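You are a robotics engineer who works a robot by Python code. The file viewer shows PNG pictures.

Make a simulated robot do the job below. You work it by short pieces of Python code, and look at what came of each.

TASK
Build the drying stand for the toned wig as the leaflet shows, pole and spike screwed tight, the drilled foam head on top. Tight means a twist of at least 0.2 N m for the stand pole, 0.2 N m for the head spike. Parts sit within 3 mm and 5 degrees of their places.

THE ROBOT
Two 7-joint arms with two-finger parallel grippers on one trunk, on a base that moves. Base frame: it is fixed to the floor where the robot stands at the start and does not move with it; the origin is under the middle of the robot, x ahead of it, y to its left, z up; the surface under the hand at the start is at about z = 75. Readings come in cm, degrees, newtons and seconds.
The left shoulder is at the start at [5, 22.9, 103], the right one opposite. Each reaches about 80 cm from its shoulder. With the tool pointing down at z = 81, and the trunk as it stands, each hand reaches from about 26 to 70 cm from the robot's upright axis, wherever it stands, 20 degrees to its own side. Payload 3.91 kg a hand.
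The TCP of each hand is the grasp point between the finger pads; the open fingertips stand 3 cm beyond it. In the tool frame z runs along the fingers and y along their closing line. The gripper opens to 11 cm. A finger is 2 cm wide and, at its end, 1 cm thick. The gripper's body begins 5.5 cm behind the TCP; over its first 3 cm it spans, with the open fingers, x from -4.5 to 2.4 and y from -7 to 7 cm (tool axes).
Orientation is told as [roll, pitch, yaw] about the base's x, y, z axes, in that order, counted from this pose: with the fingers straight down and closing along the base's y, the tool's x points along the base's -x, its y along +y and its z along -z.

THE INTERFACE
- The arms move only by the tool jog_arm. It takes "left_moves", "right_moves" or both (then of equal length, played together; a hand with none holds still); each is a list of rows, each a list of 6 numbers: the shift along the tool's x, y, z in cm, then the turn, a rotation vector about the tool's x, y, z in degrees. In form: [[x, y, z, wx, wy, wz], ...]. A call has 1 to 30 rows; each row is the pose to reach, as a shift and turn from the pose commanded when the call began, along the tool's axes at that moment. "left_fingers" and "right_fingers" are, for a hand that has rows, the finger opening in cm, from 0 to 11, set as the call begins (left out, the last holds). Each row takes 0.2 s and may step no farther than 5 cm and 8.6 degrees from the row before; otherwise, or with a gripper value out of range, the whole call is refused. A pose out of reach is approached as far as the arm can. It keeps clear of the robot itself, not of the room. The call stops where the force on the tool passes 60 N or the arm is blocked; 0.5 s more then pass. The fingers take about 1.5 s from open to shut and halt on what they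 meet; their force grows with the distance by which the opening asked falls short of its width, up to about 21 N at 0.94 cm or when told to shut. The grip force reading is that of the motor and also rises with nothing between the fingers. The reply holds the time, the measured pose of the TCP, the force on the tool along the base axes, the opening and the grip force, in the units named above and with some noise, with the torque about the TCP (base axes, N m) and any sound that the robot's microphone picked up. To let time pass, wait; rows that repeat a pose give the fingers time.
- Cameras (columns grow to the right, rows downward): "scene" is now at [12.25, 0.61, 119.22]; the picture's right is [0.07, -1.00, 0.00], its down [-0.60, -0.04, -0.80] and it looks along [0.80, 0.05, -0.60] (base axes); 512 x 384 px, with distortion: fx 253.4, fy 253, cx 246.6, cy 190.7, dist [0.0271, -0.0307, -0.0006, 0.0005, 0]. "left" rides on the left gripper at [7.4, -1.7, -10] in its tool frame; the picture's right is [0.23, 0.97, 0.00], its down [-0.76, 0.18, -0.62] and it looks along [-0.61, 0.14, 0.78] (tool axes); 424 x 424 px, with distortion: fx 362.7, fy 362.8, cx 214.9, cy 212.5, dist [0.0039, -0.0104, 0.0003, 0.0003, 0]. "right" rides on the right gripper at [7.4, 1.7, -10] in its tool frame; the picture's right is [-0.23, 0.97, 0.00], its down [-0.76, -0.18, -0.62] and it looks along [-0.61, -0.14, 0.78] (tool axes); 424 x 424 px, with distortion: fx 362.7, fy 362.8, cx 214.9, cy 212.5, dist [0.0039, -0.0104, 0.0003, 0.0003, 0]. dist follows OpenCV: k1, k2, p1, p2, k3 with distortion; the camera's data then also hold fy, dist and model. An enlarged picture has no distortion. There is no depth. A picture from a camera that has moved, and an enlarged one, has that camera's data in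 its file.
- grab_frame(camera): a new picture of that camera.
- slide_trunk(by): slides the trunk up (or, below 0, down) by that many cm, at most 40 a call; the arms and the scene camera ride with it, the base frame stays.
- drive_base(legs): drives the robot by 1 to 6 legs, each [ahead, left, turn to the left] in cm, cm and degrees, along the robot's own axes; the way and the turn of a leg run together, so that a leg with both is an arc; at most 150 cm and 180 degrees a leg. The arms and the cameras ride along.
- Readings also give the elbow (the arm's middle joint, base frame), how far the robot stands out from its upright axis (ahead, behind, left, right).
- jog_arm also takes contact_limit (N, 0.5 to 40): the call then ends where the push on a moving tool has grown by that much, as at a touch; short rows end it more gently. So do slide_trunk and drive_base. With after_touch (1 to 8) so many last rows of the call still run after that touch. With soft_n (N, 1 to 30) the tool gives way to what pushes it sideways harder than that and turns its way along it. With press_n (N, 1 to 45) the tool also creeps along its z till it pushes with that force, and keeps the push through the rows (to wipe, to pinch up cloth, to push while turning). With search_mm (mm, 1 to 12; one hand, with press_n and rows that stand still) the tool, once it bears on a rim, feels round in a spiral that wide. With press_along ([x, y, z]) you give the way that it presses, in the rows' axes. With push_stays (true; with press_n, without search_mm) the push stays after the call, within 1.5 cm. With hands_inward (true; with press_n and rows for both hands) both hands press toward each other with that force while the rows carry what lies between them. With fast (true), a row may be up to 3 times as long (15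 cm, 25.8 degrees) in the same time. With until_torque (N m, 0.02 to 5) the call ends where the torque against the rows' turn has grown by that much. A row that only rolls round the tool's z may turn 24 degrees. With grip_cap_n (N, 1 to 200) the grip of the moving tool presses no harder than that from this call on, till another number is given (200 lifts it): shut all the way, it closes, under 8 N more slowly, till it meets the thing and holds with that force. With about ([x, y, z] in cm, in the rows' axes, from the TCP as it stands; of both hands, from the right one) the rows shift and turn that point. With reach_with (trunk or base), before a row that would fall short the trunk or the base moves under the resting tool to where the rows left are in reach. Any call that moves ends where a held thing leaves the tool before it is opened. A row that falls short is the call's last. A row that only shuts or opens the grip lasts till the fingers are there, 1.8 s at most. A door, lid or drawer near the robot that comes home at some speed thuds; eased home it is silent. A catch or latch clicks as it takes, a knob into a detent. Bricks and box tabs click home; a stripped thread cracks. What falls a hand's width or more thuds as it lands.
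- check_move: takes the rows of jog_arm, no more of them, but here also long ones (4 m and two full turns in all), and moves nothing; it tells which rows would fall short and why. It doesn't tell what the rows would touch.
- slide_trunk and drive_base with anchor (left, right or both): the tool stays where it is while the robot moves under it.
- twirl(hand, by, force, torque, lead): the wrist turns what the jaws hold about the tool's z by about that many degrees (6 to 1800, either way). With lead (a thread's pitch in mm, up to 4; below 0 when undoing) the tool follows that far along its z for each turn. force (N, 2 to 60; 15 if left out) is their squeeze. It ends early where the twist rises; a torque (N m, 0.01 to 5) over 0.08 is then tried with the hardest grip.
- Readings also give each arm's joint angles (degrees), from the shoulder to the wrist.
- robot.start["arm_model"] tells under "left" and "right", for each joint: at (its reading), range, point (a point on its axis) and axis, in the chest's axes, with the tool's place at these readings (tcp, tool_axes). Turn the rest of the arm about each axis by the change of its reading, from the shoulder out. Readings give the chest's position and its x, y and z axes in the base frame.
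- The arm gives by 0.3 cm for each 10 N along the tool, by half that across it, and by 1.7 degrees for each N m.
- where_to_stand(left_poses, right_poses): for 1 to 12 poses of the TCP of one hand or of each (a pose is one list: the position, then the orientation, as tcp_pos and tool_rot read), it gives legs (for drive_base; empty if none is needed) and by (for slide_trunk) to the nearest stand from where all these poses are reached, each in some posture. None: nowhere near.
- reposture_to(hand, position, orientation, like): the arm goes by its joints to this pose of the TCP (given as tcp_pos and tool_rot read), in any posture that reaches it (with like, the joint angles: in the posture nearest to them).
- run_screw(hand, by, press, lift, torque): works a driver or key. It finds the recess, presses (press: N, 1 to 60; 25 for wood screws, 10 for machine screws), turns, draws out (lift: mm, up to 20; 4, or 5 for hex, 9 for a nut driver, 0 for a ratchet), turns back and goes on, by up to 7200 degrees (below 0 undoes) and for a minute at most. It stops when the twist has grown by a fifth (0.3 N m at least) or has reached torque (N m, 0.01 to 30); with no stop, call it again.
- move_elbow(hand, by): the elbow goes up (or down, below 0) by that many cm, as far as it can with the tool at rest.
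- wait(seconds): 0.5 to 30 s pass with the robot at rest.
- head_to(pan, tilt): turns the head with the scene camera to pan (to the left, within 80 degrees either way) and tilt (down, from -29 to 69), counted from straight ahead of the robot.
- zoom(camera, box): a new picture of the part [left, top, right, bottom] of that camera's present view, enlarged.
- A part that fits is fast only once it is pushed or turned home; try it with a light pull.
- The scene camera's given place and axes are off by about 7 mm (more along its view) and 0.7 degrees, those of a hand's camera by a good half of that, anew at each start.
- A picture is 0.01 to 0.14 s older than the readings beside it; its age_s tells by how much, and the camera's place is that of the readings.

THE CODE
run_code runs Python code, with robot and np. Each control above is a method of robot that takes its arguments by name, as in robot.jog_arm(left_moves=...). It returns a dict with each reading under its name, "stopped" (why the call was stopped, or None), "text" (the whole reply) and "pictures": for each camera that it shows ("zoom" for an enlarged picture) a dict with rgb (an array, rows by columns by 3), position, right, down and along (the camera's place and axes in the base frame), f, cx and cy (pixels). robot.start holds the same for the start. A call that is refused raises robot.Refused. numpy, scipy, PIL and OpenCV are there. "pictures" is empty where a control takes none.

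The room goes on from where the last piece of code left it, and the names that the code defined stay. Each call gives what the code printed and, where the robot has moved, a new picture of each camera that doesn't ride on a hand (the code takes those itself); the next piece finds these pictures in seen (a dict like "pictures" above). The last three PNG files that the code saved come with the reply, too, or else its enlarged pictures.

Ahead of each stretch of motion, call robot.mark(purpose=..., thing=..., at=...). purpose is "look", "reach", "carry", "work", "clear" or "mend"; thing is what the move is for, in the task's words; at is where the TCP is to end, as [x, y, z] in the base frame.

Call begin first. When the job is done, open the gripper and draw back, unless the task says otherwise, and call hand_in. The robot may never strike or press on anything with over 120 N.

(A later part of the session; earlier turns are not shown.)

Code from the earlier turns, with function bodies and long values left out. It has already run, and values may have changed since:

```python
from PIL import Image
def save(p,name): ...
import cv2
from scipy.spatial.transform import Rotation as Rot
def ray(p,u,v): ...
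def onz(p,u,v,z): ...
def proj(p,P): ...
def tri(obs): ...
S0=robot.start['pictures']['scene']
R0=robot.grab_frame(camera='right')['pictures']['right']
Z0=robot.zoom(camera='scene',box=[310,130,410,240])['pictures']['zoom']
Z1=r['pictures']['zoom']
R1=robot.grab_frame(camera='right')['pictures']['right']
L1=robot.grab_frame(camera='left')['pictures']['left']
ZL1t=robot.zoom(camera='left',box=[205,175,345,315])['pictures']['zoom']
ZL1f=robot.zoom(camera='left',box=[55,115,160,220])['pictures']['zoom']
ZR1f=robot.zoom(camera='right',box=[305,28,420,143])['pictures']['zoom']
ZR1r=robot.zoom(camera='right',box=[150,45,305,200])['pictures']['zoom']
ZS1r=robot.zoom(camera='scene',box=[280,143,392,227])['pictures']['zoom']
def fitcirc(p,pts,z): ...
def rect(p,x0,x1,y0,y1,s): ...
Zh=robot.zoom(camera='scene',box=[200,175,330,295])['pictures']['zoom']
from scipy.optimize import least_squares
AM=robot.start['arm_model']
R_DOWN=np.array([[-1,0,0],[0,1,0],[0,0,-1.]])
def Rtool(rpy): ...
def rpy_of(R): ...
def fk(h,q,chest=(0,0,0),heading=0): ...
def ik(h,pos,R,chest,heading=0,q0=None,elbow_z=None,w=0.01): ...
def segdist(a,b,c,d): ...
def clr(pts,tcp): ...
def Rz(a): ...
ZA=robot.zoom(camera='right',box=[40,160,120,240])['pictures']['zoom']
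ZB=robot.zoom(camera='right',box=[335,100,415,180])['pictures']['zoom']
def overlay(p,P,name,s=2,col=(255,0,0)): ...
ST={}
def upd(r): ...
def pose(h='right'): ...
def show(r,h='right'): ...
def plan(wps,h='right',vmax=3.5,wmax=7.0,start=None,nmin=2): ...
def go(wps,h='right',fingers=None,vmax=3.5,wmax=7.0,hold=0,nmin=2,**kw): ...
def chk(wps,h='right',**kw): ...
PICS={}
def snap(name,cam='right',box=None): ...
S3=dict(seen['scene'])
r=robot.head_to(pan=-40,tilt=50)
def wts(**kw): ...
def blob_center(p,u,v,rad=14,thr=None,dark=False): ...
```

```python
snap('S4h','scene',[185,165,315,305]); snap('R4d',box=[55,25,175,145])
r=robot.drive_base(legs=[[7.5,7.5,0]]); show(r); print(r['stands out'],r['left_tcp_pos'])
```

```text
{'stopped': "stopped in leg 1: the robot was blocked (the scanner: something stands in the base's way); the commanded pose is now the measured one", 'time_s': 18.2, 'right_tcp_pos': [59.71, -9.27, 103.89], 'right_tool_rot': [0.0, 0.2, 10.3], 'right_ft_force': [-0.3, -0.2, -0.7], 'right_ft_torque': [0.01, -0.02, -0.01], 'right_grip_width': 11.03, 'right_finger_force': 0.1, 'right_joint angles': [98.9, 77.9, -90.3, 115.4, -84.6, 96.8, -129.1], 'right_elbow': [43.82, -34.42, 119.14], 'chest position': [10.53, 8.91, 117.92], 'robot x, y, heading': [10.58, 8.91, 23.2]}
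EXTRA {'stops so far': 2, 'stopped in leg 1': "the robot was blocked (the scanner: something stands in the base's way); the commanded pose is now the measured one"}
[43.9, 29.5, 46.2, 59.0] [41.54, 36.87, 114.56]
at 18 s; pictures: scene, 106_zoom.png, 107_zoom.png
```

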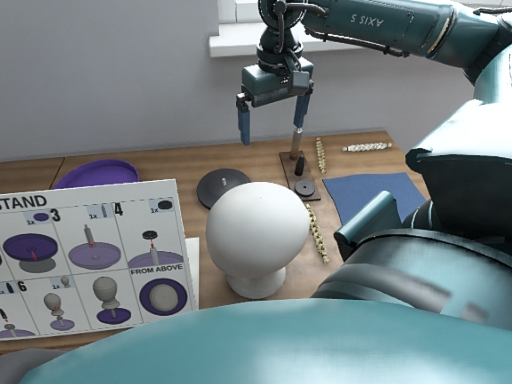

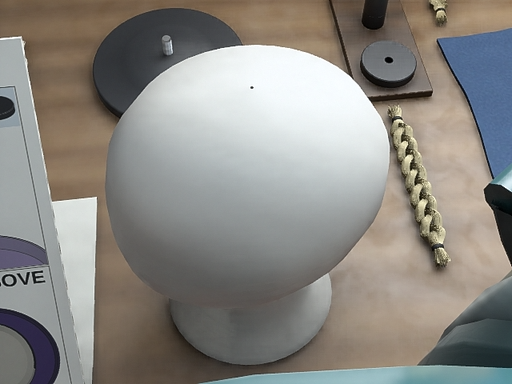

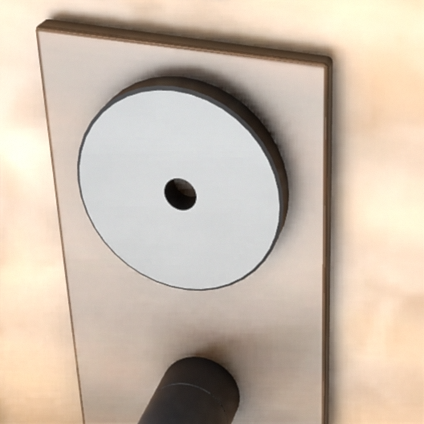

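```python
S5=dict(seen['scene'])
def chest():
    ax=ST['chest axes'][0]; return np.array(ST['chest position'],float),float(np.degrees(np.arctan2(ax[1],ax[0])))
ch,hd=chest(); print(ch,hd)
qL=np.array(ST['left_joint angles'])
camL=np.array([7.4,-1.7,-10]); alL=np.array([-0.61,0.14,0.78]); dnL=np.array([-0.76,0.18,-0.62])
aim=alL-0.15*dnL; aim/=np.linalg.norm(aim)
T=np.array([32,14,15.])
rg=np.array(AM['left']['range'])
def edge(p): return 33.3-0.985*p[0]+0.174*p[1]
def cost(q):
    p,R,pts=fk('left',q,ch,hd); c=p+R@camL; d=T-c; d/=np.linalg.norm(d)
    e=list(8*(R@aim-d))
    # sight line under the table's edge
    ec,et=edge(c),edge(np.array([48,0,5.])); zc=c[2]+(5-c[2])*ec/(ec-et) if ec>0 else 200
    e.append(0.3*max(0,zc-55))
    for P in (p,c,pts[5],p+R@np.array([0,0,3.])):
        e.append(0.5*max(0,40-np.linalg.norm((P-ch)[:2])))
        e.append(0.5*max(0,14-edge(P)))
    e+=list(0.01*(q-qL)*np.array([1.5,1.5,1,1,.7,.7,.5]))
    return e
res=[]
rs=np.random.RandomState(0)
for k in range(12):
    q0=np.clip(qL+rs.randn(7)*35*(k>0),rg[:,0]+6,rg[:,1]-6)
    s=least_squares(cost,q0,bounds=(rg[:,0]+5,rg[:,1]-5)); res.append((s.cost,s.x))
res.sort(key=lambda t:t[0])
for c,q in res[:6]:
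    p,R,pts=fk('left',q,ch,hd); print(round(c,2),np.round(q),p,rpy_of(R),'cam',p+R@camL,'elbow',pts[3],'z',R[:,2])
```

```text
[ 10.53   8.91 117.92] 23.303919051069123
0.26 [  89.   79.  -74.  110.  -39.  110. -126.] [ 25.26  48.32 112.  ] [-29.32  34.34  22.51] cam [ 23.28  51.19 124.06] elbow [  1.26  62.61 118.3 ] z [-0.27 -0.64 -0.72]
0.26 [  89.   79.  -74.  110.  -39.  110. -126.] [ 25.26  48.32 112.  ] [-29.32  34.34  22.51] cam [ 23.28  51.19 124.06] elbow [  1.26  62.61 118.3 ] z [-0.27 -0.64 -0.72]
0.26 [  89.   79.  -74.  110.  -39.  110. -126.] [ 25.26  48.32 112.  ] [-29.32  34.34  22.51] cam [ 23.28  51.19 124.06] elbow [  1.26  62.61 118.3 ] z [-0.27 -0.64 -0.72]
0.26 [  89.   79.  -74.  110.  -39.  110. -126.] [ 25.26  48.32 112.  ] [-29.32  34.34  22.51] cam [ 23.28  51.19 124.06] elbow [  1.26  62.61 118.3 ] z [-0.27 -0.64 -0.72]
0.26 [  89.   79.  -74.  110.  -39.  110. -126.] [ 25.26  48.32 112.  ] [-29.32  34.34  22.51] cam [ 23.28  51.19 124.06] elbow [  1.26  62.61 118.3 ] z [-0.27 -0.64 -0.72]
0.26 [  89.   79.  -74.  110.  -39.  110. -126.] [ 25.26  48.32 112.  ] [-29.32  34.34  22.51] cam [ 23.28  51.19 124.06] elbow [  1.26  62.61 118.3 ] z [-0.27 -0.64 -0.72]
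at 18 s; pictures: none, as the robot has not moved
```

```python
robot.mark(purpose='look',thing="what stands in the base's way",at=[21,49,105])
wp=[([30,43,112],[-12,15,23]),([21,49,105],[-31,33,22])]
chk(wp,h='left')
go(wp,h='left')
p=snap('L5','left'); Image.fromarray(p['rgb']).resize((848,848),Image.BICUBIC).save('a.png')
```

```text
10 every row is in reach
{'stopped': None, 'time_s': 20.7, 'left_tcp_pos': [20.78, 48.92, 104.95], 'left_tool_rot': [-30.9, 33.1, 22.3], 'left_ft_force': [-0.3, 0.1, -0.2], 'left_ft_torque': [-0.04, 0.0, 0.0], 'left_grip_width': 11.0, 'left_finger_force': 0.1, 'left_joint angles': [81.9, 90.7, -80.6, 117.1, -46.4, 102.6, -140.0], 'left_elbow': [-4.77, 60.8, 118.24], 'chest position': [10.51, 8.89, 117.94], 'robot x, y, heading': [10.58, 8.91, 23.2]}
EXTRA {"left joints allow a turn about the tool's z of": [30.0, -310.0], 'stops so far': 2}
at 21 s; pictures: scene, a.png
```

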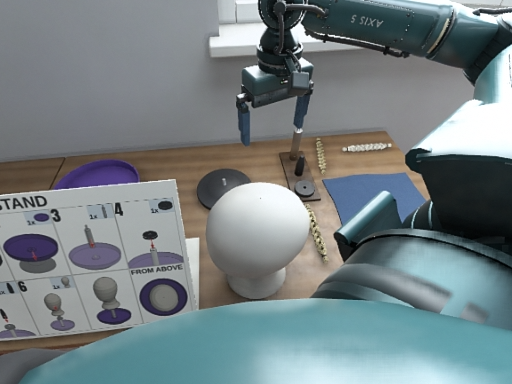

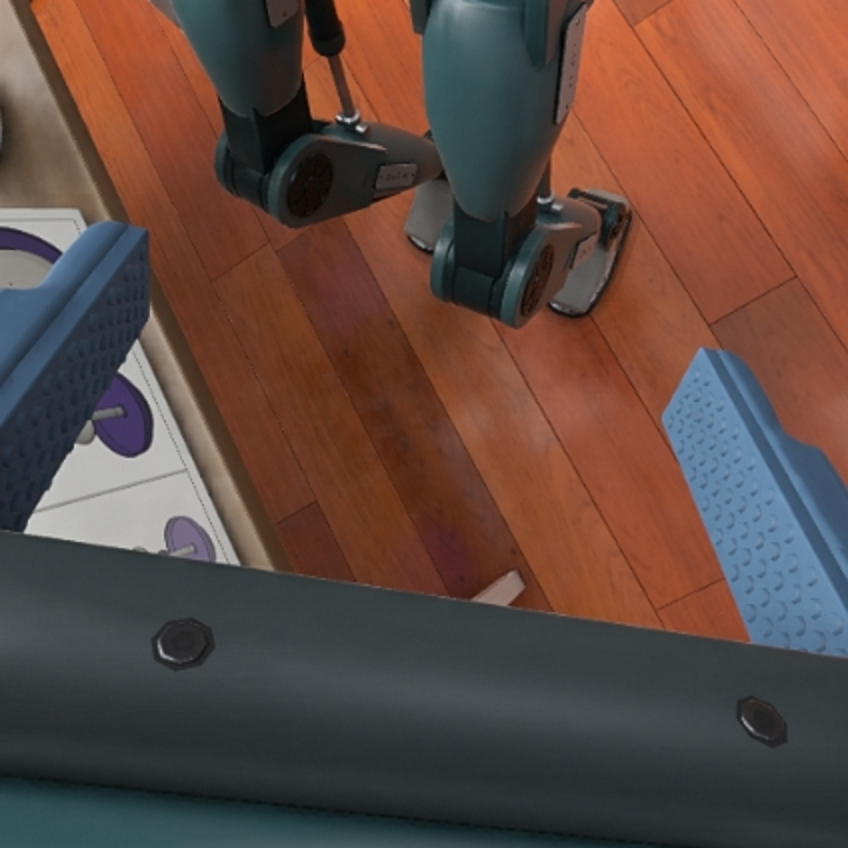

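```python
p=PICS['L5']; ch,hd=chest()
def rob(P): return Rz(-hd)@(np.array(P)-np.array([ch[0],ch[1],0]))
def ony(p,u,v,y):
    o,d=ray(p,u,v); o2=rob(o); d2=Rz(-hd)@d; return o+d*(y-o2[1])/d2[1]
for nm,uv in [('L toe',(572,312)),('L heel',(605,195)),('R toe',(425,248))]:
    P=onz(p,uv[0]/2,uv[1]/2,1); print(nm,P,rob(P))
for nm,uv,ys in [('L knee outer',(537,275),[15,17]),('R knee inner',(308,185),[-4,-6]),('R thigh front',(185,30),[-10]),('L thigh front',(425,60),[10]),('R knee front',(240,195),[-10])]:
    for y in ys:
        P=ony(p,uv[0]/2,uv[1]/2,y); print(nm,y,P,rob(P),'edge',round(edge(P),1))
for uv in [(20,0),(130,220),(285,570)]:
    P=onz(p,uv[0]/2,uv[1]/2,75); print(P,edge(P))
print(onz(p,520/2,582/2,0))
```

```text
L toe [13.26 26.26  1.  ] [ 9.4  14.86  1.  ]
L heel [-2.37 15.29  1.  ] [-9.3  10.97  1.  ]
R toe [24.59  1.19  1.  ] [  9.89 -12.64   1.  ]
L knee outer 15 [14.9  27.11 32.52] [11.24 15.   32.52] edge 23.3
L knee outer 17 [15.23 29.43 40.4 ] [12.46 17.   40.4 ] edge 23.4
R knee inner -4 [26.53 11.44 54.34] [15.72 -4.   54.34] edge 9.2
R knee inner -6 [26.93  9.43 51.24] [15.29 -6.   51.24] edge 8.4
R thigh front -10 [24.43  4.   69.73] [ 10.85 -10.    69.73] edge 9.9
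L thigh front 10 [12.55 20.66 69.42] [ 6.52 10.   69.42] edge 24.5
R knee front -10 [32.33  7.4  55.09] [ 19.45 -10.    55.09] edge 2.7
[32.17 -3.94 75.  ] 0.925457523250556
[35.29 16.83 75.  ] 1.4685342263934396
[40.59 43.36 75.  ] 0.8616009638154392
[47.14 54.41  0.  ]
at 21 s; pictures: none, as the robot has not moved
```

```python
import time
out=[]
t0=time.time()
for z in [84,100,112,124]:
    for x,y in [(72,-30),(78,-30),(76,-10),(80,-10),(84,10),(80,25),(84,25),(88,25)]:
        w=wts(right_poses=[[x,y,z,0,0,0]])
        if w: out.append((round(ST['chest position'][2]+w[1]),w[5],w[7],w[3],w[4],(x,y,z)))
        else: print('none',x,y,z)
for o in sorted(out): print(o)
print(time.time()-t0)
```

```text
(108, 23, 20.4, 13.5, 2.0, (72, -30, 84))
(108, 23, 20.4, 13.5, 2.0, (72, -30, 100))
(108, 38, 24.5, 10.5, 8.9, (76, -10, 84))
(108, 38, 24.5, 10.5, 8.9, (76, -10, 100))
(108, 53, 22.3, 14.4, 18.7, (80, 25, 84))
(108, 53, 22.3, 14.4, 18.7, (80, 25, 100))
(108, 53, 22.3, 14.4, 18.7, (84, 10, 84))
(108, 53, 22.3, 14.4, 18.7, (84, 10, 100))
(108, 53, 22.5, 9.6, -7.9, (78, -30, 84))
(108, 53, 22.5, 9.6, -7.9, (78, -30, 100))
(108, 53, 24.3, 15.4, 35.5, (84, 25, 84))
(108, 53, 24.3, 15.4, 35.5, (84, 25, 100))
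(108, 53, 24.5, 10.5, 8.9, (80, -10, 84))
(108, 53, 24.5, 10.5, 8.9, (80, -10, 100))
(108, 83, 20.2, 18.4, 28.6, (84, 25, 112))
(108, 83, 20.2, 18.4, 28.6, (88, 25, 84))
(108, 83, 20.2, 18.4, 28.6, (88, 25, 100))
(118, 83, 22.5, 9.6, -7.9, (80, -10, 112))
(128, 23, 24.5, 10.5, 8.9, (72, -30, 112))
(128, 23, 24.5, 10.5, 8.9, (72, -30, 124))
(128, 23, 24.5, 10.5, 8.9, (76, -10, 112))
(128, 83, 22.5, 9.6, -7.9, (78, -30, 112))
(128, 83, 22.5, 9.6, -7.9, (78, -30, 124))
(128, 83, 22.5, 9.6, -7.9, (80, -10, 124))
(128, 83, 24.3, 15.4, 35.5, (84, 25, 124))
(128, 83, 24.3, 15.4, 35.5, (88, 25, 112))
(128, 83, 24.3, 15.4, 35.5, (88, 25, 124))
(128, 83, 24.5, 10.5, 8.9, (76, -10, 124))
(128, 83, 24.5, 10.5, 8.9, (80, 25, 112))
(128, 83, 24.5, 10.5, 8.9, (80, 25, 124))
(128, 83, 24.5, 10.5, 8.9, (84, 10, 112))
(128, 83, 24.5, 10.5, 8.9, (84, 10, 124))
11.275625228881836
at 21 s; pictures: scene
```

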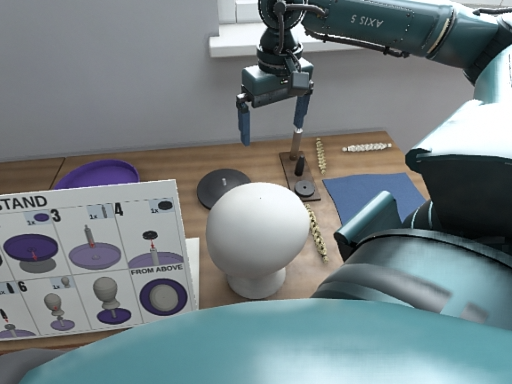

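```python
snap('R5f',box=[220,45,380,205]); snap('S5f','scene',[185,155,275,222])
robot.mark(purpose='reach',thing='purple tray',at=[79.5,35,78.5])
wp=[([68,0.5,95],[0,0,0])]
chk(wp)
go(wp,fingers=6.0,hold=2)
p=snap('R6'); save(p,'a.png')
u,v=proj(p,[70.2,-0.3,79.8])[0]; print(u,v)
save(snap('R6s',box=[u-36,v-36,u+36,v+36]),'b.png')
```

```text
7 every row is in reach
{'stopped': None, 'time_s': 22.6, 'right_tcp_pos': [68.08, 0.47, 95.08], 'right_tool_rot': [0.1, 0.0, -0.1], 'right_ft_force': [0.4, 0.2, -0.5], 'right_ft_torque': [0.02, 0.02, 0.01], 'right_grip_width': 6.02, 'right_finger_force': 0.1, 'right_joint angles': [87.5, 54.5, -93.6, 91.7, -91.6, 84.2, -119.4], 'right_elbow': [51.83, -24.57, 117.19], 'chest position': [10.5, 8.89, 117.94], 'robot x, y, heading': [10.58, 8.91, 23.2]}
EXTRA {'left_mean force': [0.25, -0.15, -0.1], 'right_mean force': [0.72, 0.28, -0.12], "right joints allow a turn about the tool's z of": [290.0, -50.0], 'stops so far': 2}
211.52733936181338 101.06681710785458
at 23 s; pictures: scene, a.png, b.png
```

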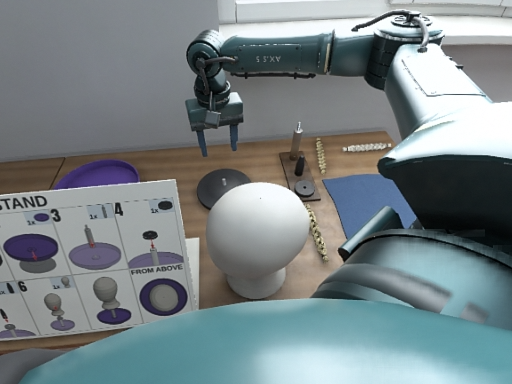

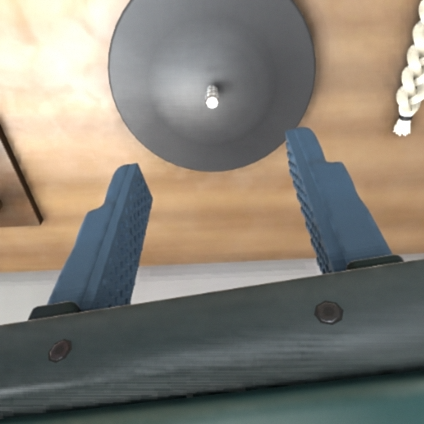

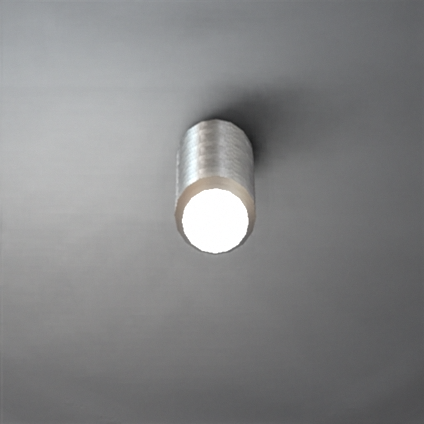

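```python
S6=dict(seen['scene'])
def up(p,name,s=2): Image.fromarray(cv2.resize(p['rgb'],None,fx=s,fy=s,interpolation=cv2.INTER_CUBIC)).save(name)
up(snap('R6a',box=[100,145,172,217]),'a.png')
up(snap('R6b',box=[260,112,332,184]),'b.png')
up(snap('S6r','scene',[200,110,340,215]),'c.png')
snap('S6h','scene',[195,170,325,305])
print(blob_center(PICS['R6s'],215,221,rad=45))
```

```text
(np.float64(214.80537732966698), np.float64(220.22028719828904), 3273)
at 23 s; pictures: a.png, b.png, c.png
```

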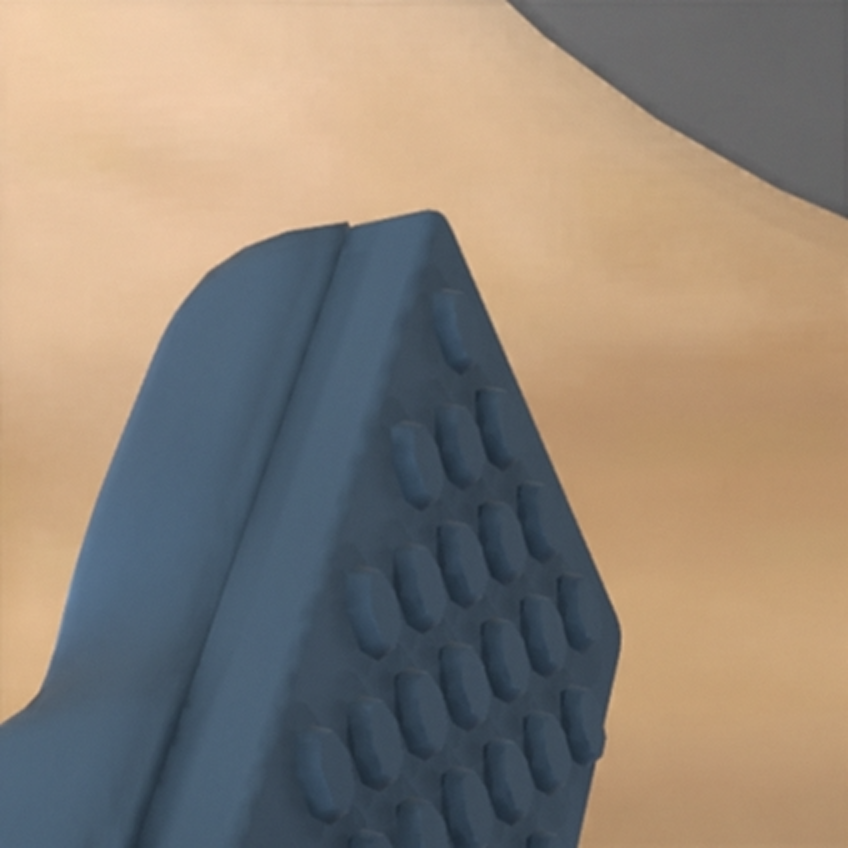

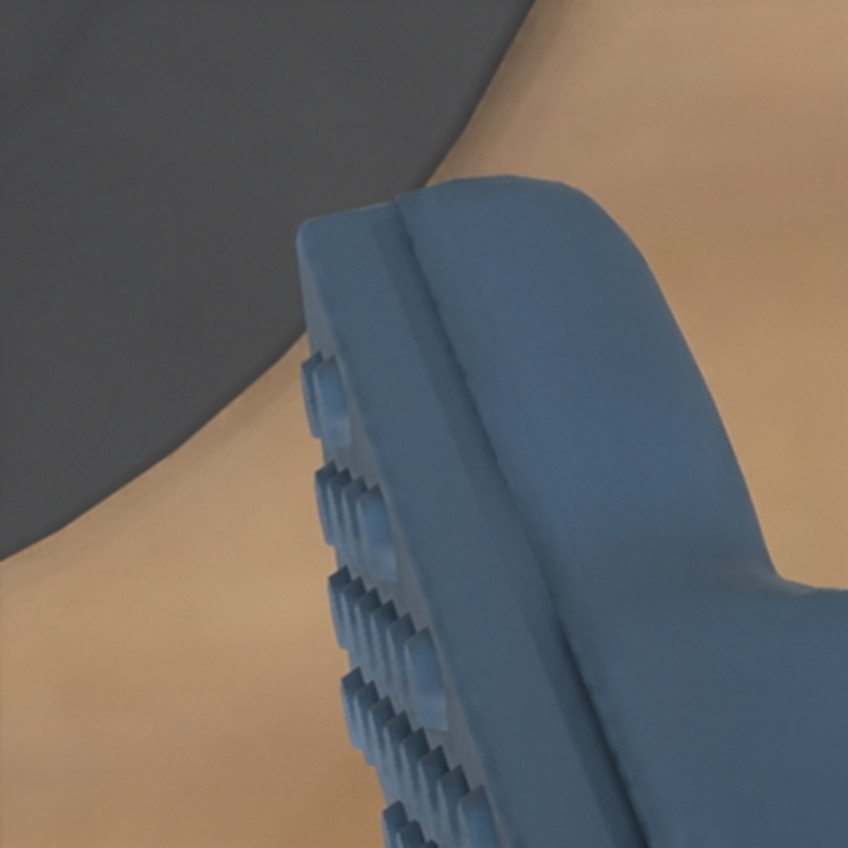

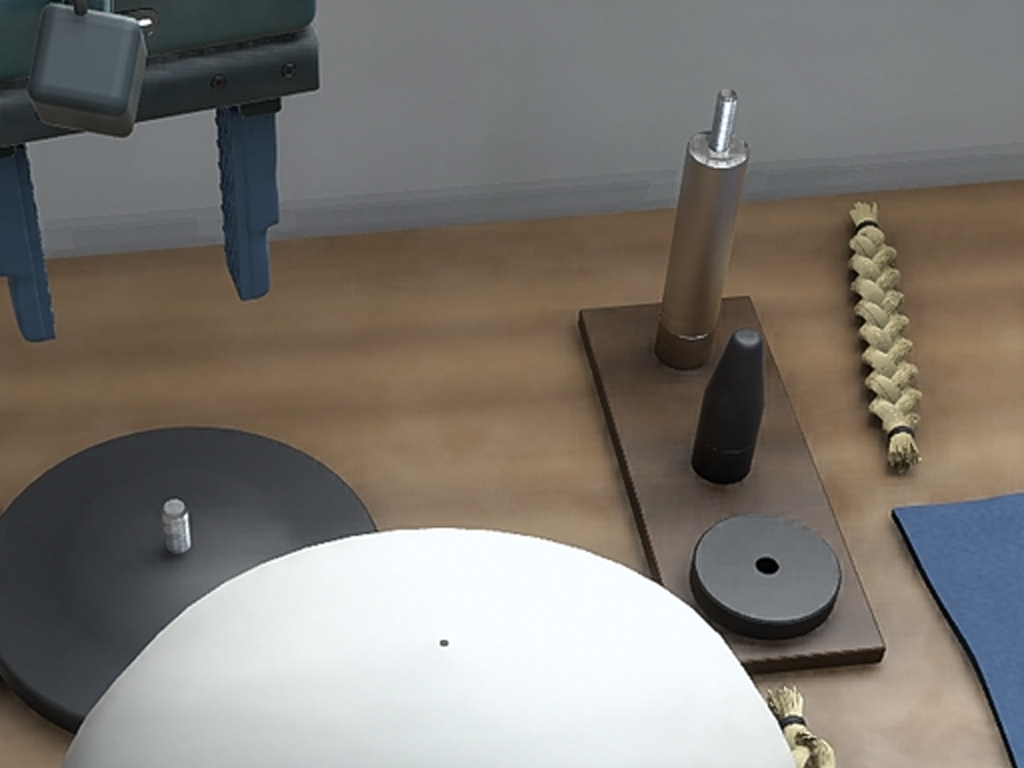

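```python
CAMT={'right':np.array([7.52,1.64,-10.14]),'left':np.array([7.35,-1.78,-10.03])}
def Rcam(p): 
    M=np.array([p['right'],p['down'],p['along']]).T; U,_,Vt=np.linalg.svd(M); return U@Vt
RCT={'right':R_DOWN.T@Rot.from_matrix([Rcam(R0),Rcam(R1)]).mean().as_matrix()}
def corr(p,d,e=None):
    q=dict(p); R=Rcam(p); pos=np.array(p['position'],float)
    if e is not None:
        pos=pos+e[:3]; R=Rot.from_rotvec(np.radians(e[3:])).as_matrix()@R
    q['position']=pos+R@d[:3]; R2=R@Rot.from_rotvec(np.radians(d[3:])).as_matrix()
    q['right'],q['down'],q['along']=R2.T; return q
def intool(p,cam='right'):
    q=dict(p); q['position']=CAMT[cam]; q['right'],q['down'],q['along']=RCT[cam].T; return q
h2=lambda u,v:((u+.5)/2-.5,(v+.5)/2-.5)
OBS=[] # cam, station, pic, point, u, v, sigma(px of that pic)
def ob(cam,st,p,pt,u,v,s=1.5): OBS.append((cam,st,p,pt,u,v,s))
P_=PICS
ob('right','r1',ZR1f,'stud',233.5,261.5,1); ob('left','l1',ZL1f,'stud',168.5,275,1); ob('scene','s1',Z1,'stud',280,132,1)
ob('right','r2',P_['R2f'],'stud',225.5,271.2,.7); ob('right','r3',P_['R3f'],'stud',218.8,271,.7); ob('right','r4',P_['R4f'],'stud',219.8,271.2,.7)
ob('right','r6',P_['R6s'],'stud',214.8,220.5,1); ob('scene','s6',P_['S6r'],'stud',*h2(174,506),1); ob('scene','s4',P_['S4h'],'stud',167,38,1)
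ob('right','r0',R0,'disc',227,145,.7); ob('right','r1',ZR1r,'disc',199.5,95,1); ob('scene','s0',Z0,'disc',223,276,1); ob('scene','s1',ZS1r,'disc',232,297,1)
ob('right','r2',P_['R2d'],'disc',186,197.5,1); ob('right','r4',P_['R4d'],'disc',180,194,1); ob('scene','s6',P_['S6r'],'disc',*h2(767,565),1); ob('scene','s4',P_['S4h'],'disc',388.5,60,1)
ob('right','r1',ZR1r,'spike',206,246.5,1.5); ob('scene','s1',ZS1r,'spike',256,167,2); ob('scene','s0',Z0,'spike',235,158,2); ob('right','r2',P_['R2p'],'spike',180,66,1.5); ob('scene','s6',P_['S6r'],'spike',*h2(747,337),1.5)
ob('right','r1',ZR1r,'poletip',213,408.5,1.5); ob('scene','s1',ZS1r,'poletip',280,31.5,1.5); ob('right','r2',P_['R2p'],'poletip',143,393,1.5); ob('scene','s6',P_['S6r'],'poletip',*h2(727,94),1.5)
ob('right','r1',ZR1r,'polesh',212,381,2); ob('scene','s1',ZS1r,'polesh',271,61,2); ob('scene','s0',Z0,'polesh',240,68,2); ob('scene','s6',P_['S6r'],'polesh',*h2(718,149),1.5)
ob('left','l1',L1,'dot',16,66,.7); ob('scene','s1',Zh,'dot',263.5,73.5,1); ob('scene','s6',P_['S6r'],'dot',*h2(444,643),1); ob('scene','s4',P_['S4h'],'dot',252,87.5,1); ob('scene','s0',S0,'dot',190+423/5-.4,130+120/5-.4,.7)
ob('left','l1',ZL1t,'trayhole',207.5,204,1)
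FT=[(ZA,1,-1,11.03,h2(450,153)),(ZA,-1,-1,11.03,h2(655,518)),(ZB,1,1,11.03,h2(155,182)),(ZB,-1,1,11.03,h2(157,655)),
    (P_['R6a'],1,-1,6.02,h2(440,206)),(P_['R6a'],-1,-1,6.02,h2(624,632)),(P_['R6b'],1,1,6.02,h2(294,223))]
X0={'stud':[70.2,-.3,80],'disc':[63,-22.5,76.3],'spike':[69.8,-23.7,82.4],'poletip':[77,-25,88.3],'polesh':[76.4,-24.9,86.3],'dot':[44,-1.6,101.7],'trayhole':[80,35,76]}
PRI={'trayhole':(2,75.9,0.5)}
def ba(verbose=True):
    global CAL,PT,STN,FING
    cams=['right','left','scene']; pts=sorted({o[3] for o in OBS}); sts=sorted({o[1] for o in OBS})
    def unpack(x):
        c={k:x[6*i:6*i+6] for i,k in enumerate(cams)}; o=18
        P={k:x[o+3*i:o+3*i+3] for i,k in enumerate(pts)}; o+=3*len(pts)
        S={k:x[o+6*i:o+6*i+6] for i,k in enumerate(sts)}; o+=6*len(sts)
        return c,P,S,x[o:]
    def f(x):
        c,P,S,g=unpack(x); e=[]
        for cam,st,p,pt,u,v,s in OBS: e+=list((proj(corr(p,c[cam],S[st]),P[pt])[0]-(u,v))/s)
        for p,sx,sy,w,uv in FT:
            e+=list((proj(corr(intool(p),c['right']),[sx*(1+g[0]),sy*(w/2+g[1]),3+g[2]])[0]-uv)/3)
        for k in cams: e+=list(c[k]/(np.array([.25,.25,.3,.3,.3,.3]) if k!='scene' else np.array([.4,.4,.7,.5,.5,.5])))
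        for k in sts: e+=list(S[k]/np.array([.06,.06,.06,.06,.06,.06]))
        e+=list(g/np.array([.1,.08,.05]))
        for k,(i,val,s) in PRI.items():
            if k in P: e.append((P[k][i]-val)/s)
        return np.array(e)
    x=np.r_[np.zeros(18),np.concatenate([X0[k] for k in pts]),np.zeros(6*len(sts)+3)]
    s=least_squares(f,x,loss='soft_l1',f_scale=2)
    CAL,PT,STN,FING=unpack(s.x); cov=np.linalg.inv(s.jac.T@s.jac); sd=unpack(np.sqrt(np.diag(cov)))
    X0.update(PT)
    if verbose:
        print('cost',s.cost,'n',len(s.fun)); 
        for k in cams: print(k,CAL[k],sd[0][k])
        for k in pts: print(k,PT[k],sd[1][k])
        print('fing',FING); r=s.fun
        print('big',[(o[1],o[3],np.round(r[2*i:2*i+2],1)) for i,o in enumerate(OBS) if np.abs(r[2*i:2*i+2]).max()>1.5], r[2*len(OBS):2*len(OBS)+2*len(FT)])
        print('stn',{k:np.round(v[:3],2) for k,v in STN.items() if np.abs(v[:3]).max()>0.08})
ba()
```

```text
cost 12.533412626620867 n 174
right [ 0.09 -0.28 -0.35 -0.16  0.13  0.06] [0.05 0.06 0.1  0.16 0.16 0.1 ]
left [ 0.19 -0.26  0.01  0.12  0.05  0.15] [0.21 0.21 0.26 0.19 0.18 0.3 ]
scene [ 0.03 -0.32 -0.08  0.3  -0.28  0.07] [0.22 0.24 0.24 0.19 0.17 0.18]
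disc [ 62.67 -22.02  77.32] [0.11 0.1  0.2 ]
dot [ 43.51  -1.11 102.82] [0.15 0.12 0.23]
polesh [ 76.03 -24.37  87.21] [0.26 0.14 0.27]
poletip [ 76.34 -24.45  89.62] [0.22 0.13 0.24]
spike [ 69.36 -23.2   83.24] [0.16 0.12 0.24]
stud [69.9  -0.01 80.1 ] [0.12 0.07 0.21]
trayhole [79.85 35.49 75.9 ] [0.53 0.29 0.5 ]
fing [-0.01  0.09 -0.  ]
big [] [ 0.02 -0.81 -0.14  0.63  0.12  0.42 -0.04 -1.84  0.16 -0.3   0.16  1.
 -0.25  0.39]
stn {}
at 23 s; pictures: none, as the robot has not moved
```

```python
r=robot.drive_base(legs=[[5.1,13.3,0],[0,0,37]],anchor='right'); show(r); print(r['stands out'],r['left_tcp_pos'],edge(r['chest position']))
```

```text
{'stopped': None, 'time_s': 31.2, 'right_tcp_pos': [67.85, -0.49, 95.0], 'right_tool_rot': [0.2, 0.0, -0.8], 'right_ft_force': [-0.6, -0.1, 0.1], 'right_ft_torque': [0.02, 0.0, 0.01], 'right_grip_width': 6.02, 'right_finger_force': 0.0, 'right_joint angles': [86.0, 136.2, -95.8, 108.0, -89.8, 81.0, -148.2], 'right_elbow': [41.26, -13.91, 118.94], 'chest position': [10.15, 22.95, 117.43], 'robot x, y, heading': [10.17, 22.84, 59.5]}
EXTRA {'stops so far': 2}
[39.9, 29.5, 59.9, 66.5] [-5.16, 61.58, 105.03] 27.29555
at 31 s; pictures: scene
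```

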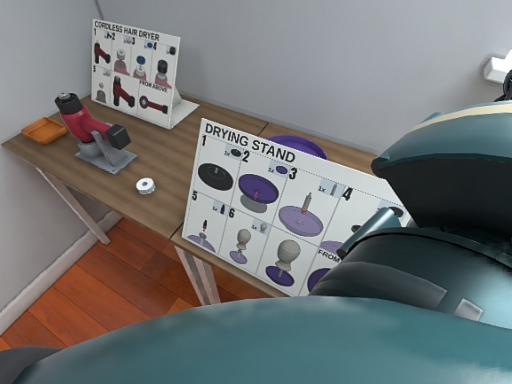

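```python
def cp(name):
    p=PICS[name]; return corr(p,CAL[p['cam']])
def zoomat(name,P,half=36,cam='right'):
    p=snap('_tmp',cam); u,v=proj(corr(p,CAL[cam]),P)[0]
    W,H=(512,384) if cam=='scene' else (424,424)
    hx=half*(4/3 if cam=='scene' else 1)
    u=np.clip(u,hx,W-hx); v=np.clip(v,half,H-half)
    return snap(name,cam,[u-hx,v-half,u+hx,v+half])
p=zoomat('R7s',PT['stud']); c=blob_center(p,*proj(cp('R7s'),PT['stud'])[0],rad=60); print(c,onz(cp('R7s'),c[0],c[1],PT['stud'][2]))
ob('right','r7',p,'stud',c[0],c[1],1)
wp=[([73,14,97],[0,0,0]),([77.5,33,93],[0,0,0])]
chk(wp)
go(wp,hold=1)
save(snap('R8'),'a.png'); save(zoomat('R8h',PT['trayhole']),'b.png')
ch,hd=chest(); print(clr(fk('right',ST['right_joint angles'],ch,hd)[2],pose()[0]))
```

```text
(np.float64(206.12307217766812), np.float64(215.48457742134485), 3242) [69.93 -0.1  80.1 ]
13 every row is in reach
{'stopped': None, 'time_s': 34.2, 'right_tcp_pos': [77.33, 32.98, 92.84], 'right_tool_rot': [-0.1, 0.3, 0.1], 'right_ft_force': [1.1, -0.1, -0.4], 'right_ft_torque': [-0.01, 0.02, 0.02], 'right_grip_width': 6.02, 'right_finger_force': 0.1, 'right_joint angles': [78.8, 78.2, -86.9, 81.9, -91.0, 82.1, -117.1], 'right_elbow': [62.26, 7.53, 116.11], 'chest position': [10.2, 23.05, 117.67], 'robot x, y, heading': [10.17, 22.84, 59.5]}
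EXTRA {"right joints allow a turn about the tool's z of": [280.0, -50.0], 'stops so far': 2}
[np.float64(17.0), np.float64(18.4)]
at 34 s; pictures: scene, a.png, b.png
```

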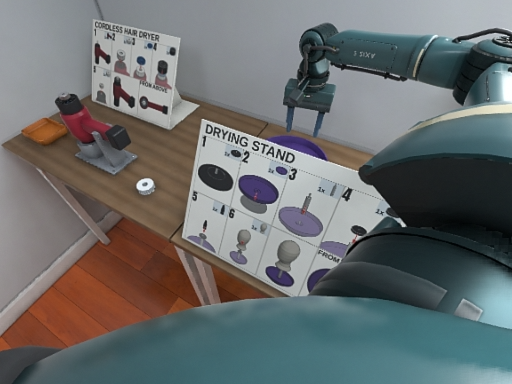

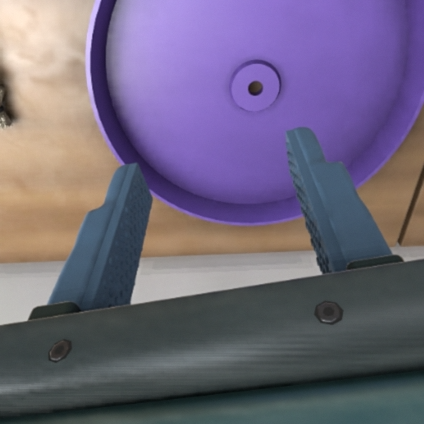

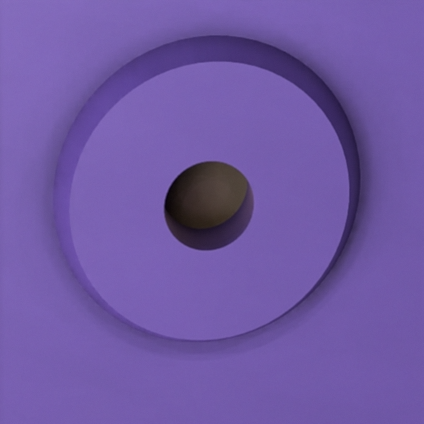

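```python
ob('right','r8',PICS['R8h'],'trayhole',209,205.7,1.5)
PRI.clear(); ba()
H=PT['trayhole'].copy()
print(fitcirc(cp('R8'),[(100,0),(86,60),(97,120),(160,201),(240,226),(300,217),(370,178),(420,112)],78.2))
wp=[([H[0],H[1],83.0],[0,0,0])]
go(wp,hold=1)
save(snap('R9'),'a.png'); up(zoomat('R9h',H,half=60),'b.png')
```

```text
cost 13.079172445968961 n 189
right [ 0.1  -0.28 -0.35 -0.18  0.09  0.07] [0.05 0.05 0.1  0.15 0.16 0.1 ]
left [ 0.18 -0.26 -0.03  0.14  0.04  0.09] [0.2  0.21 0.23 0.18 0.17 0.24]
scene [ 0.07 -0.35 -0.07  0.3  -0.28  0.08] [0.21 0.24 0.23 0.19 0.17 0.18]
disc [ 62.66 -22.04  77.34] [0.11 0.1  0.2 ]
dot [ 43.51  -1.14 102.85] [0.14 0.11 0.23]
polesh [ 76.03 -24.39  87.23] [0.26 0.14 0.27]
poletip [ 76.33 -24.47  89.64] [0.22 0.13 0.24]
spike [ 69.35 -23.22  83.26] [0.16 0.12 0.24]
stud [69.9  -0.05 80.12] [0.1  0.06 0.19]
trayhole [79.74 35.44 75.97] [0.19 0.08 0.42]
fing [-0.01  0.09 -0.  ]
big [] [ 0.04 -0.78 -0.09  0.64  0.12  0.39 -0.   -1.87  0.12 -0.26  0.16  1.01
 -0.29  0.38]
stn {}
(array([79.73, 35.39]), np.float64(11.744392784514199), array([-0.09,  0.07, -0.02,  0.06,  0.04, -0.11, -0.03,  0.08]))
{'stopped': None, 'time_s': 35.9, 'right_tcp_pos': [79.78, 35.29, 83.08], 'right_tool_rot': [0.0, -0.2, 0.1], 'right_ft_force': [-0.7, -0.7, -1.3], 'right_ft_torque': [0.0, 0.01, 0.03], 'right_grip_width': 6.02, 'right_finger_force': 0.1, 'right_joint angles': [73.7, 67.1, -96.2, 65.6, -87.1, 67.9, -122.4], 'right_elbow': [62.94, 12.87, 113.17], 'chest position': [10.1, 22.97, 117.31], 'robot x, y, heading': [10.17, 22.84, 59.5]}
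EXTRA {"right joints allow a turn about the tool's z of": [290.0, -50.0], 'stops so far': 2}
at 36 s; pictures: scene, a.png, b.png
```

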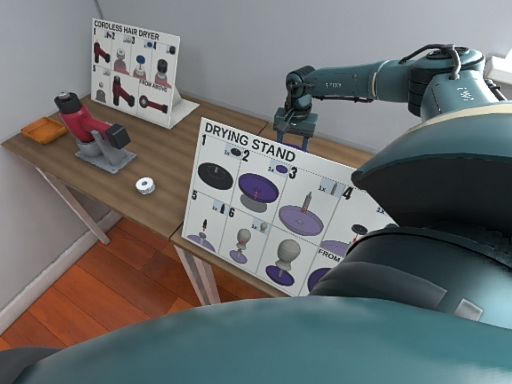

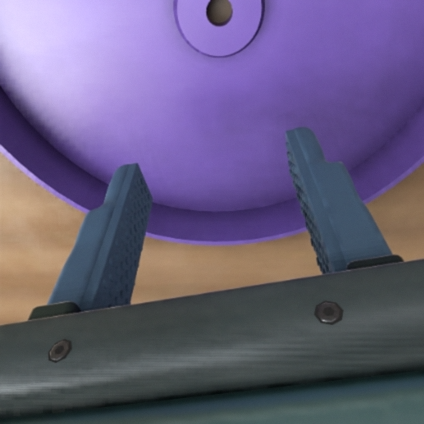

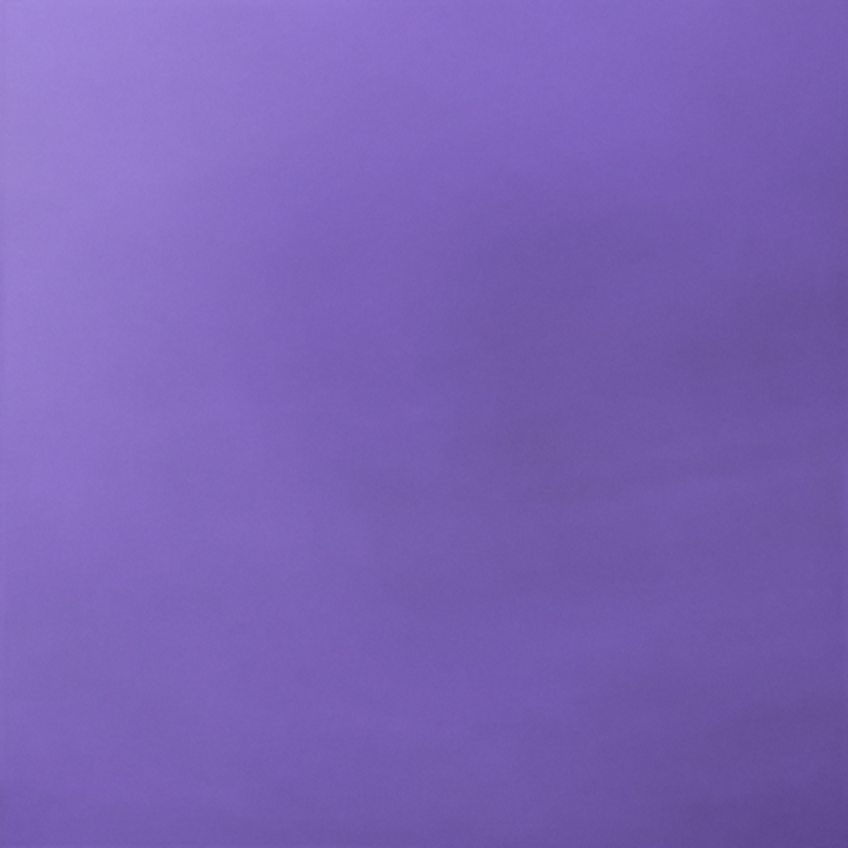

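```python
p=snap('R9b'); save(p,'a.png')
print(np.abs(p['rgb'].astype(int)-PICS['R9']['rgb']).mean(),p['position'],p['age_s'])
p=snap('R9h',box=[164,0,274,110]); up(p,'b.png')
up(snap('S9','scene',[230,90,350,180]),'c.png')
print(onz(cp('R9b'),219,10,76))
for z in (77.5,78.2,79): print(fitcirc(cp('R9b'),[(0,150),(50,190),(170,241),(215,244),(290,234),(380,199),(423,168)],z))
```

```text
1.4831123175507297 [72.19 37.01 93.09] 0.035
[74.73 36.78 76.  ]
(array([74.52, 37.04]), np.float64(12.411101251045507), array([-0.01, -0.02,  0.1 , -0.01, -0.13,  0.06,  0.01]))
(array([74.4 , 37.05]), np.float64(11.857364756020344), array([-0.01, -0.02,  0.1 , -0.01, -0.12,  0.05,  0.01]))
(array([74.26, 37.05]), np.float64(11.22452304742117), array([-0.01, -0.02,  0.09, -0.01, -0.12,  0.05,  0.01]))
at 36 s; pictures: a.png, b.png, c.png
```

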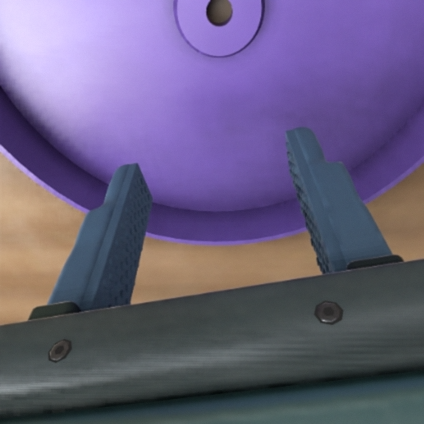

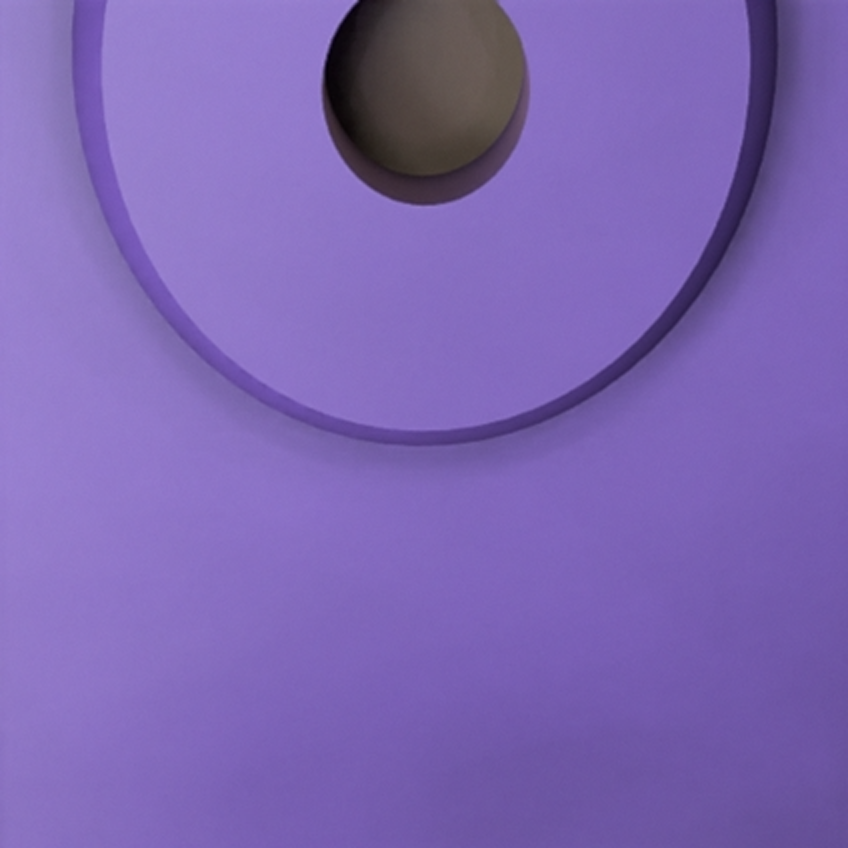

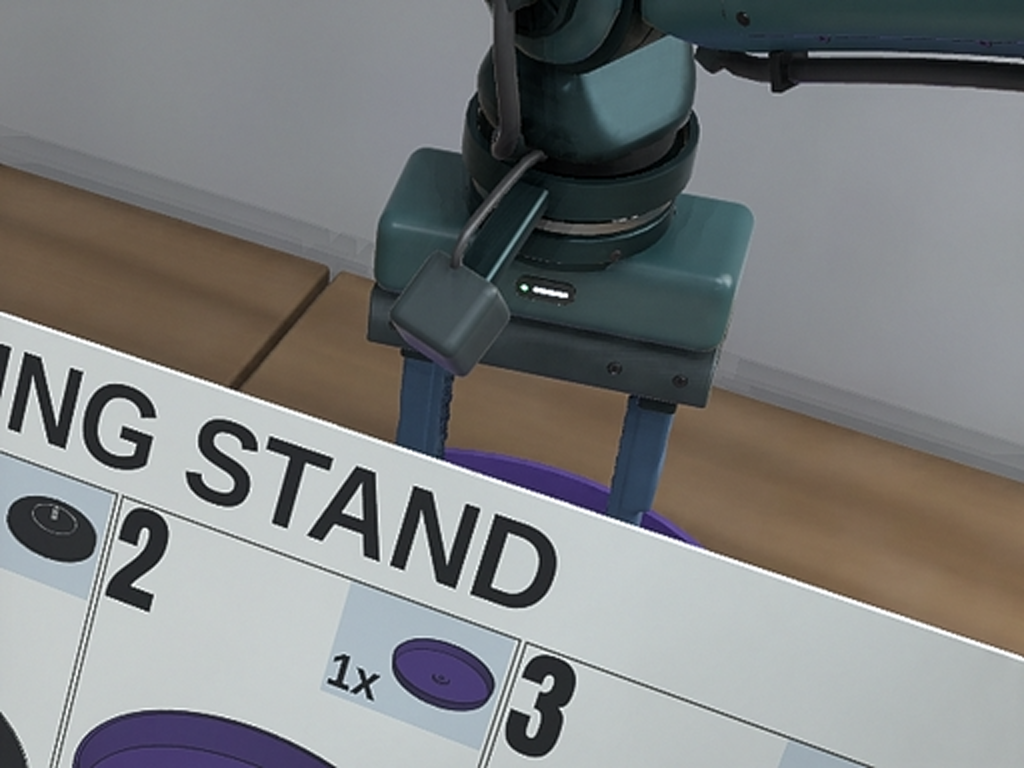

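```python
def edgefit(p,c,z,r0,dr=0.12,ang=(0,360),n=72,sign=0,it=2):
    """refine a horizontal circle (centre c, radius r0, height z) on image edges"""
    g=cv2.GaussianBlur(p['rgb'].astype(np.float32),(0,0),0.8); Hh,Ww=g.shape[:2]
    c=np.array(c[:2],float)
    for _ in range(it):
        P=[]
        for a in np.radians(np.linspace(ang[0],ang[1],n,endpoint=False)):
            rr=np.linspace(r0-dr,r0+dr,61); Q=np.c_[c[0]+rr*np.cos(a),c[1]+rr*np.sin(a),np.full(61,z)]
            uv=proj(p,Q).astype(np.float32)
            if uv.min()<1 or uv[:,0].max()>Ww-2 or uv[:,1].max()>Hh-2: continue
            v=cv2.remap(g,uv[None,:,0],uv[None,:,1],cv2.INTER_LINEAR)[0]
            d=v[4:]-v[:-4]; m=np.linalg.norm(d,axis=1) if sign==0 else sign*d.sum(1)
            k=int(np.argmax(m)); lo,hi=max(0,k-3),min(len(m),k+4); w=np.clip(m[lo:hi]-0.6*m[k],0,None)
            if m[k]>4: P.append((Q[2:-2][lo:hi,:2]*w[:,None]).sum(0)/w.sum())
        P=np.array(P)
        s=least_squares(lambda x:np.linalg.norm(P-x[:2],axis=1)-x[2],[c[0],c[1],r0],loss='cauchy',f_scale=0.01)
        c,r0=s.x[:2],s.x[2]; dr*=0.6
    return np.round(c,3),round(float(r0),4),len(P),round(float(np.median(np.abs(s.fun))),4)
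np.set_printoptions(precision=3,suppress=True)
for z in (75.7,76.0,76.3,76.6):
    a=cp('R8h'); b=cp('R9h')
    ca=onz(a,209,205.7,z); cb=onz(b,*h2(426,88),z)
    print(z,'hole',edgefit(a,ca,z,0.6,0.06),edgefit(b,cb,z,0.6,0.06))
    print(z,'top',edgefit(a,ca,z,1.89,0.08),edgefit(b,cb,z,1.87,0.08))
```

```text
75.7 hole (array([79.837, 35.451]), 0.5785, 72, 0.0019) (array([74.843, 36.77 ]), 0.5763, 54, 0.0013)
75.7 top (array([79.839, 35.45 ]), 1.8065, 72, 0.0023) (array([74.843, 36.769]), 1.7987, 42, 0.0018)
76.0 hole (array([79.725, 35.443]), 0.5719, 72, 0.0019) (array([74.79 , 36.777]), 0.5661, 54, 0.0013)
76.0 top (array([79.572, 35.452]), 1.934, 49, 0.0034) (array([74.725, 36.784]), 1.9189, 40, 0.001)
76.3 hole (array([79.612, 35.435]), 0.5657, 72, 0.0019) (array([74.738, 36.784]), 0.5564, 54, 0.0017)
76.3 top (array([79.455, 35.43 ]), 1.9223, 53, 0.0036) (array([74.674, 36.792]), 1.8855, 40, 0.0011)
76.6 hole (array([79.5  , 35.427]), 0.5593, 72, 0.002) (array([74.686, 36.792]), 0.5458, 54, 0.0014)
76.6 top (array([79.36 , 35.411]), 1.9152, 41, 0.0023) (array([74.623, 36.799]), 1.8518, 40, 0.0013)
at 36 s; pictures: none, as the robot has not moved
```

```python
robot.mark(purpose='reach',thing='purple tray',at=[74.8,36.8,78.4])
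go([([75.6,36.6,81.6],[0,0,0]),([74.83,36.77,79.6],[0,0,0])],fingers=5.4,hold=2,vmax=2.5)
save(snap('R10'),'a.png'); up(zoomat('R10h',[74.83,36.77,75.8],half=75),'b.png')
b=cp('R10h')
for z in (75.5,75.8,76.1):
    cb=onz(b,212,212,z); print(z,edgefit(b,cb,z,0.575,0.15))
```

```text
{'stopped': None, 'time_s': 37.3, 'right_tcp_pos': [75.09, 37.02, 79.69], 'right_tool_rot': [0.0, -0.2, 0.1], 'right_ft_force': [0.1, 0.3, 0.6], 'right_ft_torque': [0.02, -0.01, -0.01], 'right_grip_width': 5.42, 'right_finger_force': 0.0, 'right_joint angles': [70.2, 66.5, -97.4, 74.0, -91.0, 63.2, -112.4], 'right_elbow': [62.67, 12.8, 112.39], 'chest position': [10.1, 22.97, 117.31], 'robot x, y, heading': [10.17, 22.84, 59.5]}
EXTRA {'left_mean force': [0.31, 0.09, 0.44], 'right_mean force': [0.17, 0.1, -0.22], "right joints allow a turn about the tool's z of": [280.0, -60.0], 'stops so far': 2}
75.5 (array([74.945, 36.68 ]), 0.5905, 72, 0.0016)
75.8 (array([74.781, 36.723]), 0.5782, 72, 0.0024)
76.1 (array([74.617, 36.765]), 0.5662, 72, 0.0016)
at 37 s; pictures: scene, a.png, b.png
```

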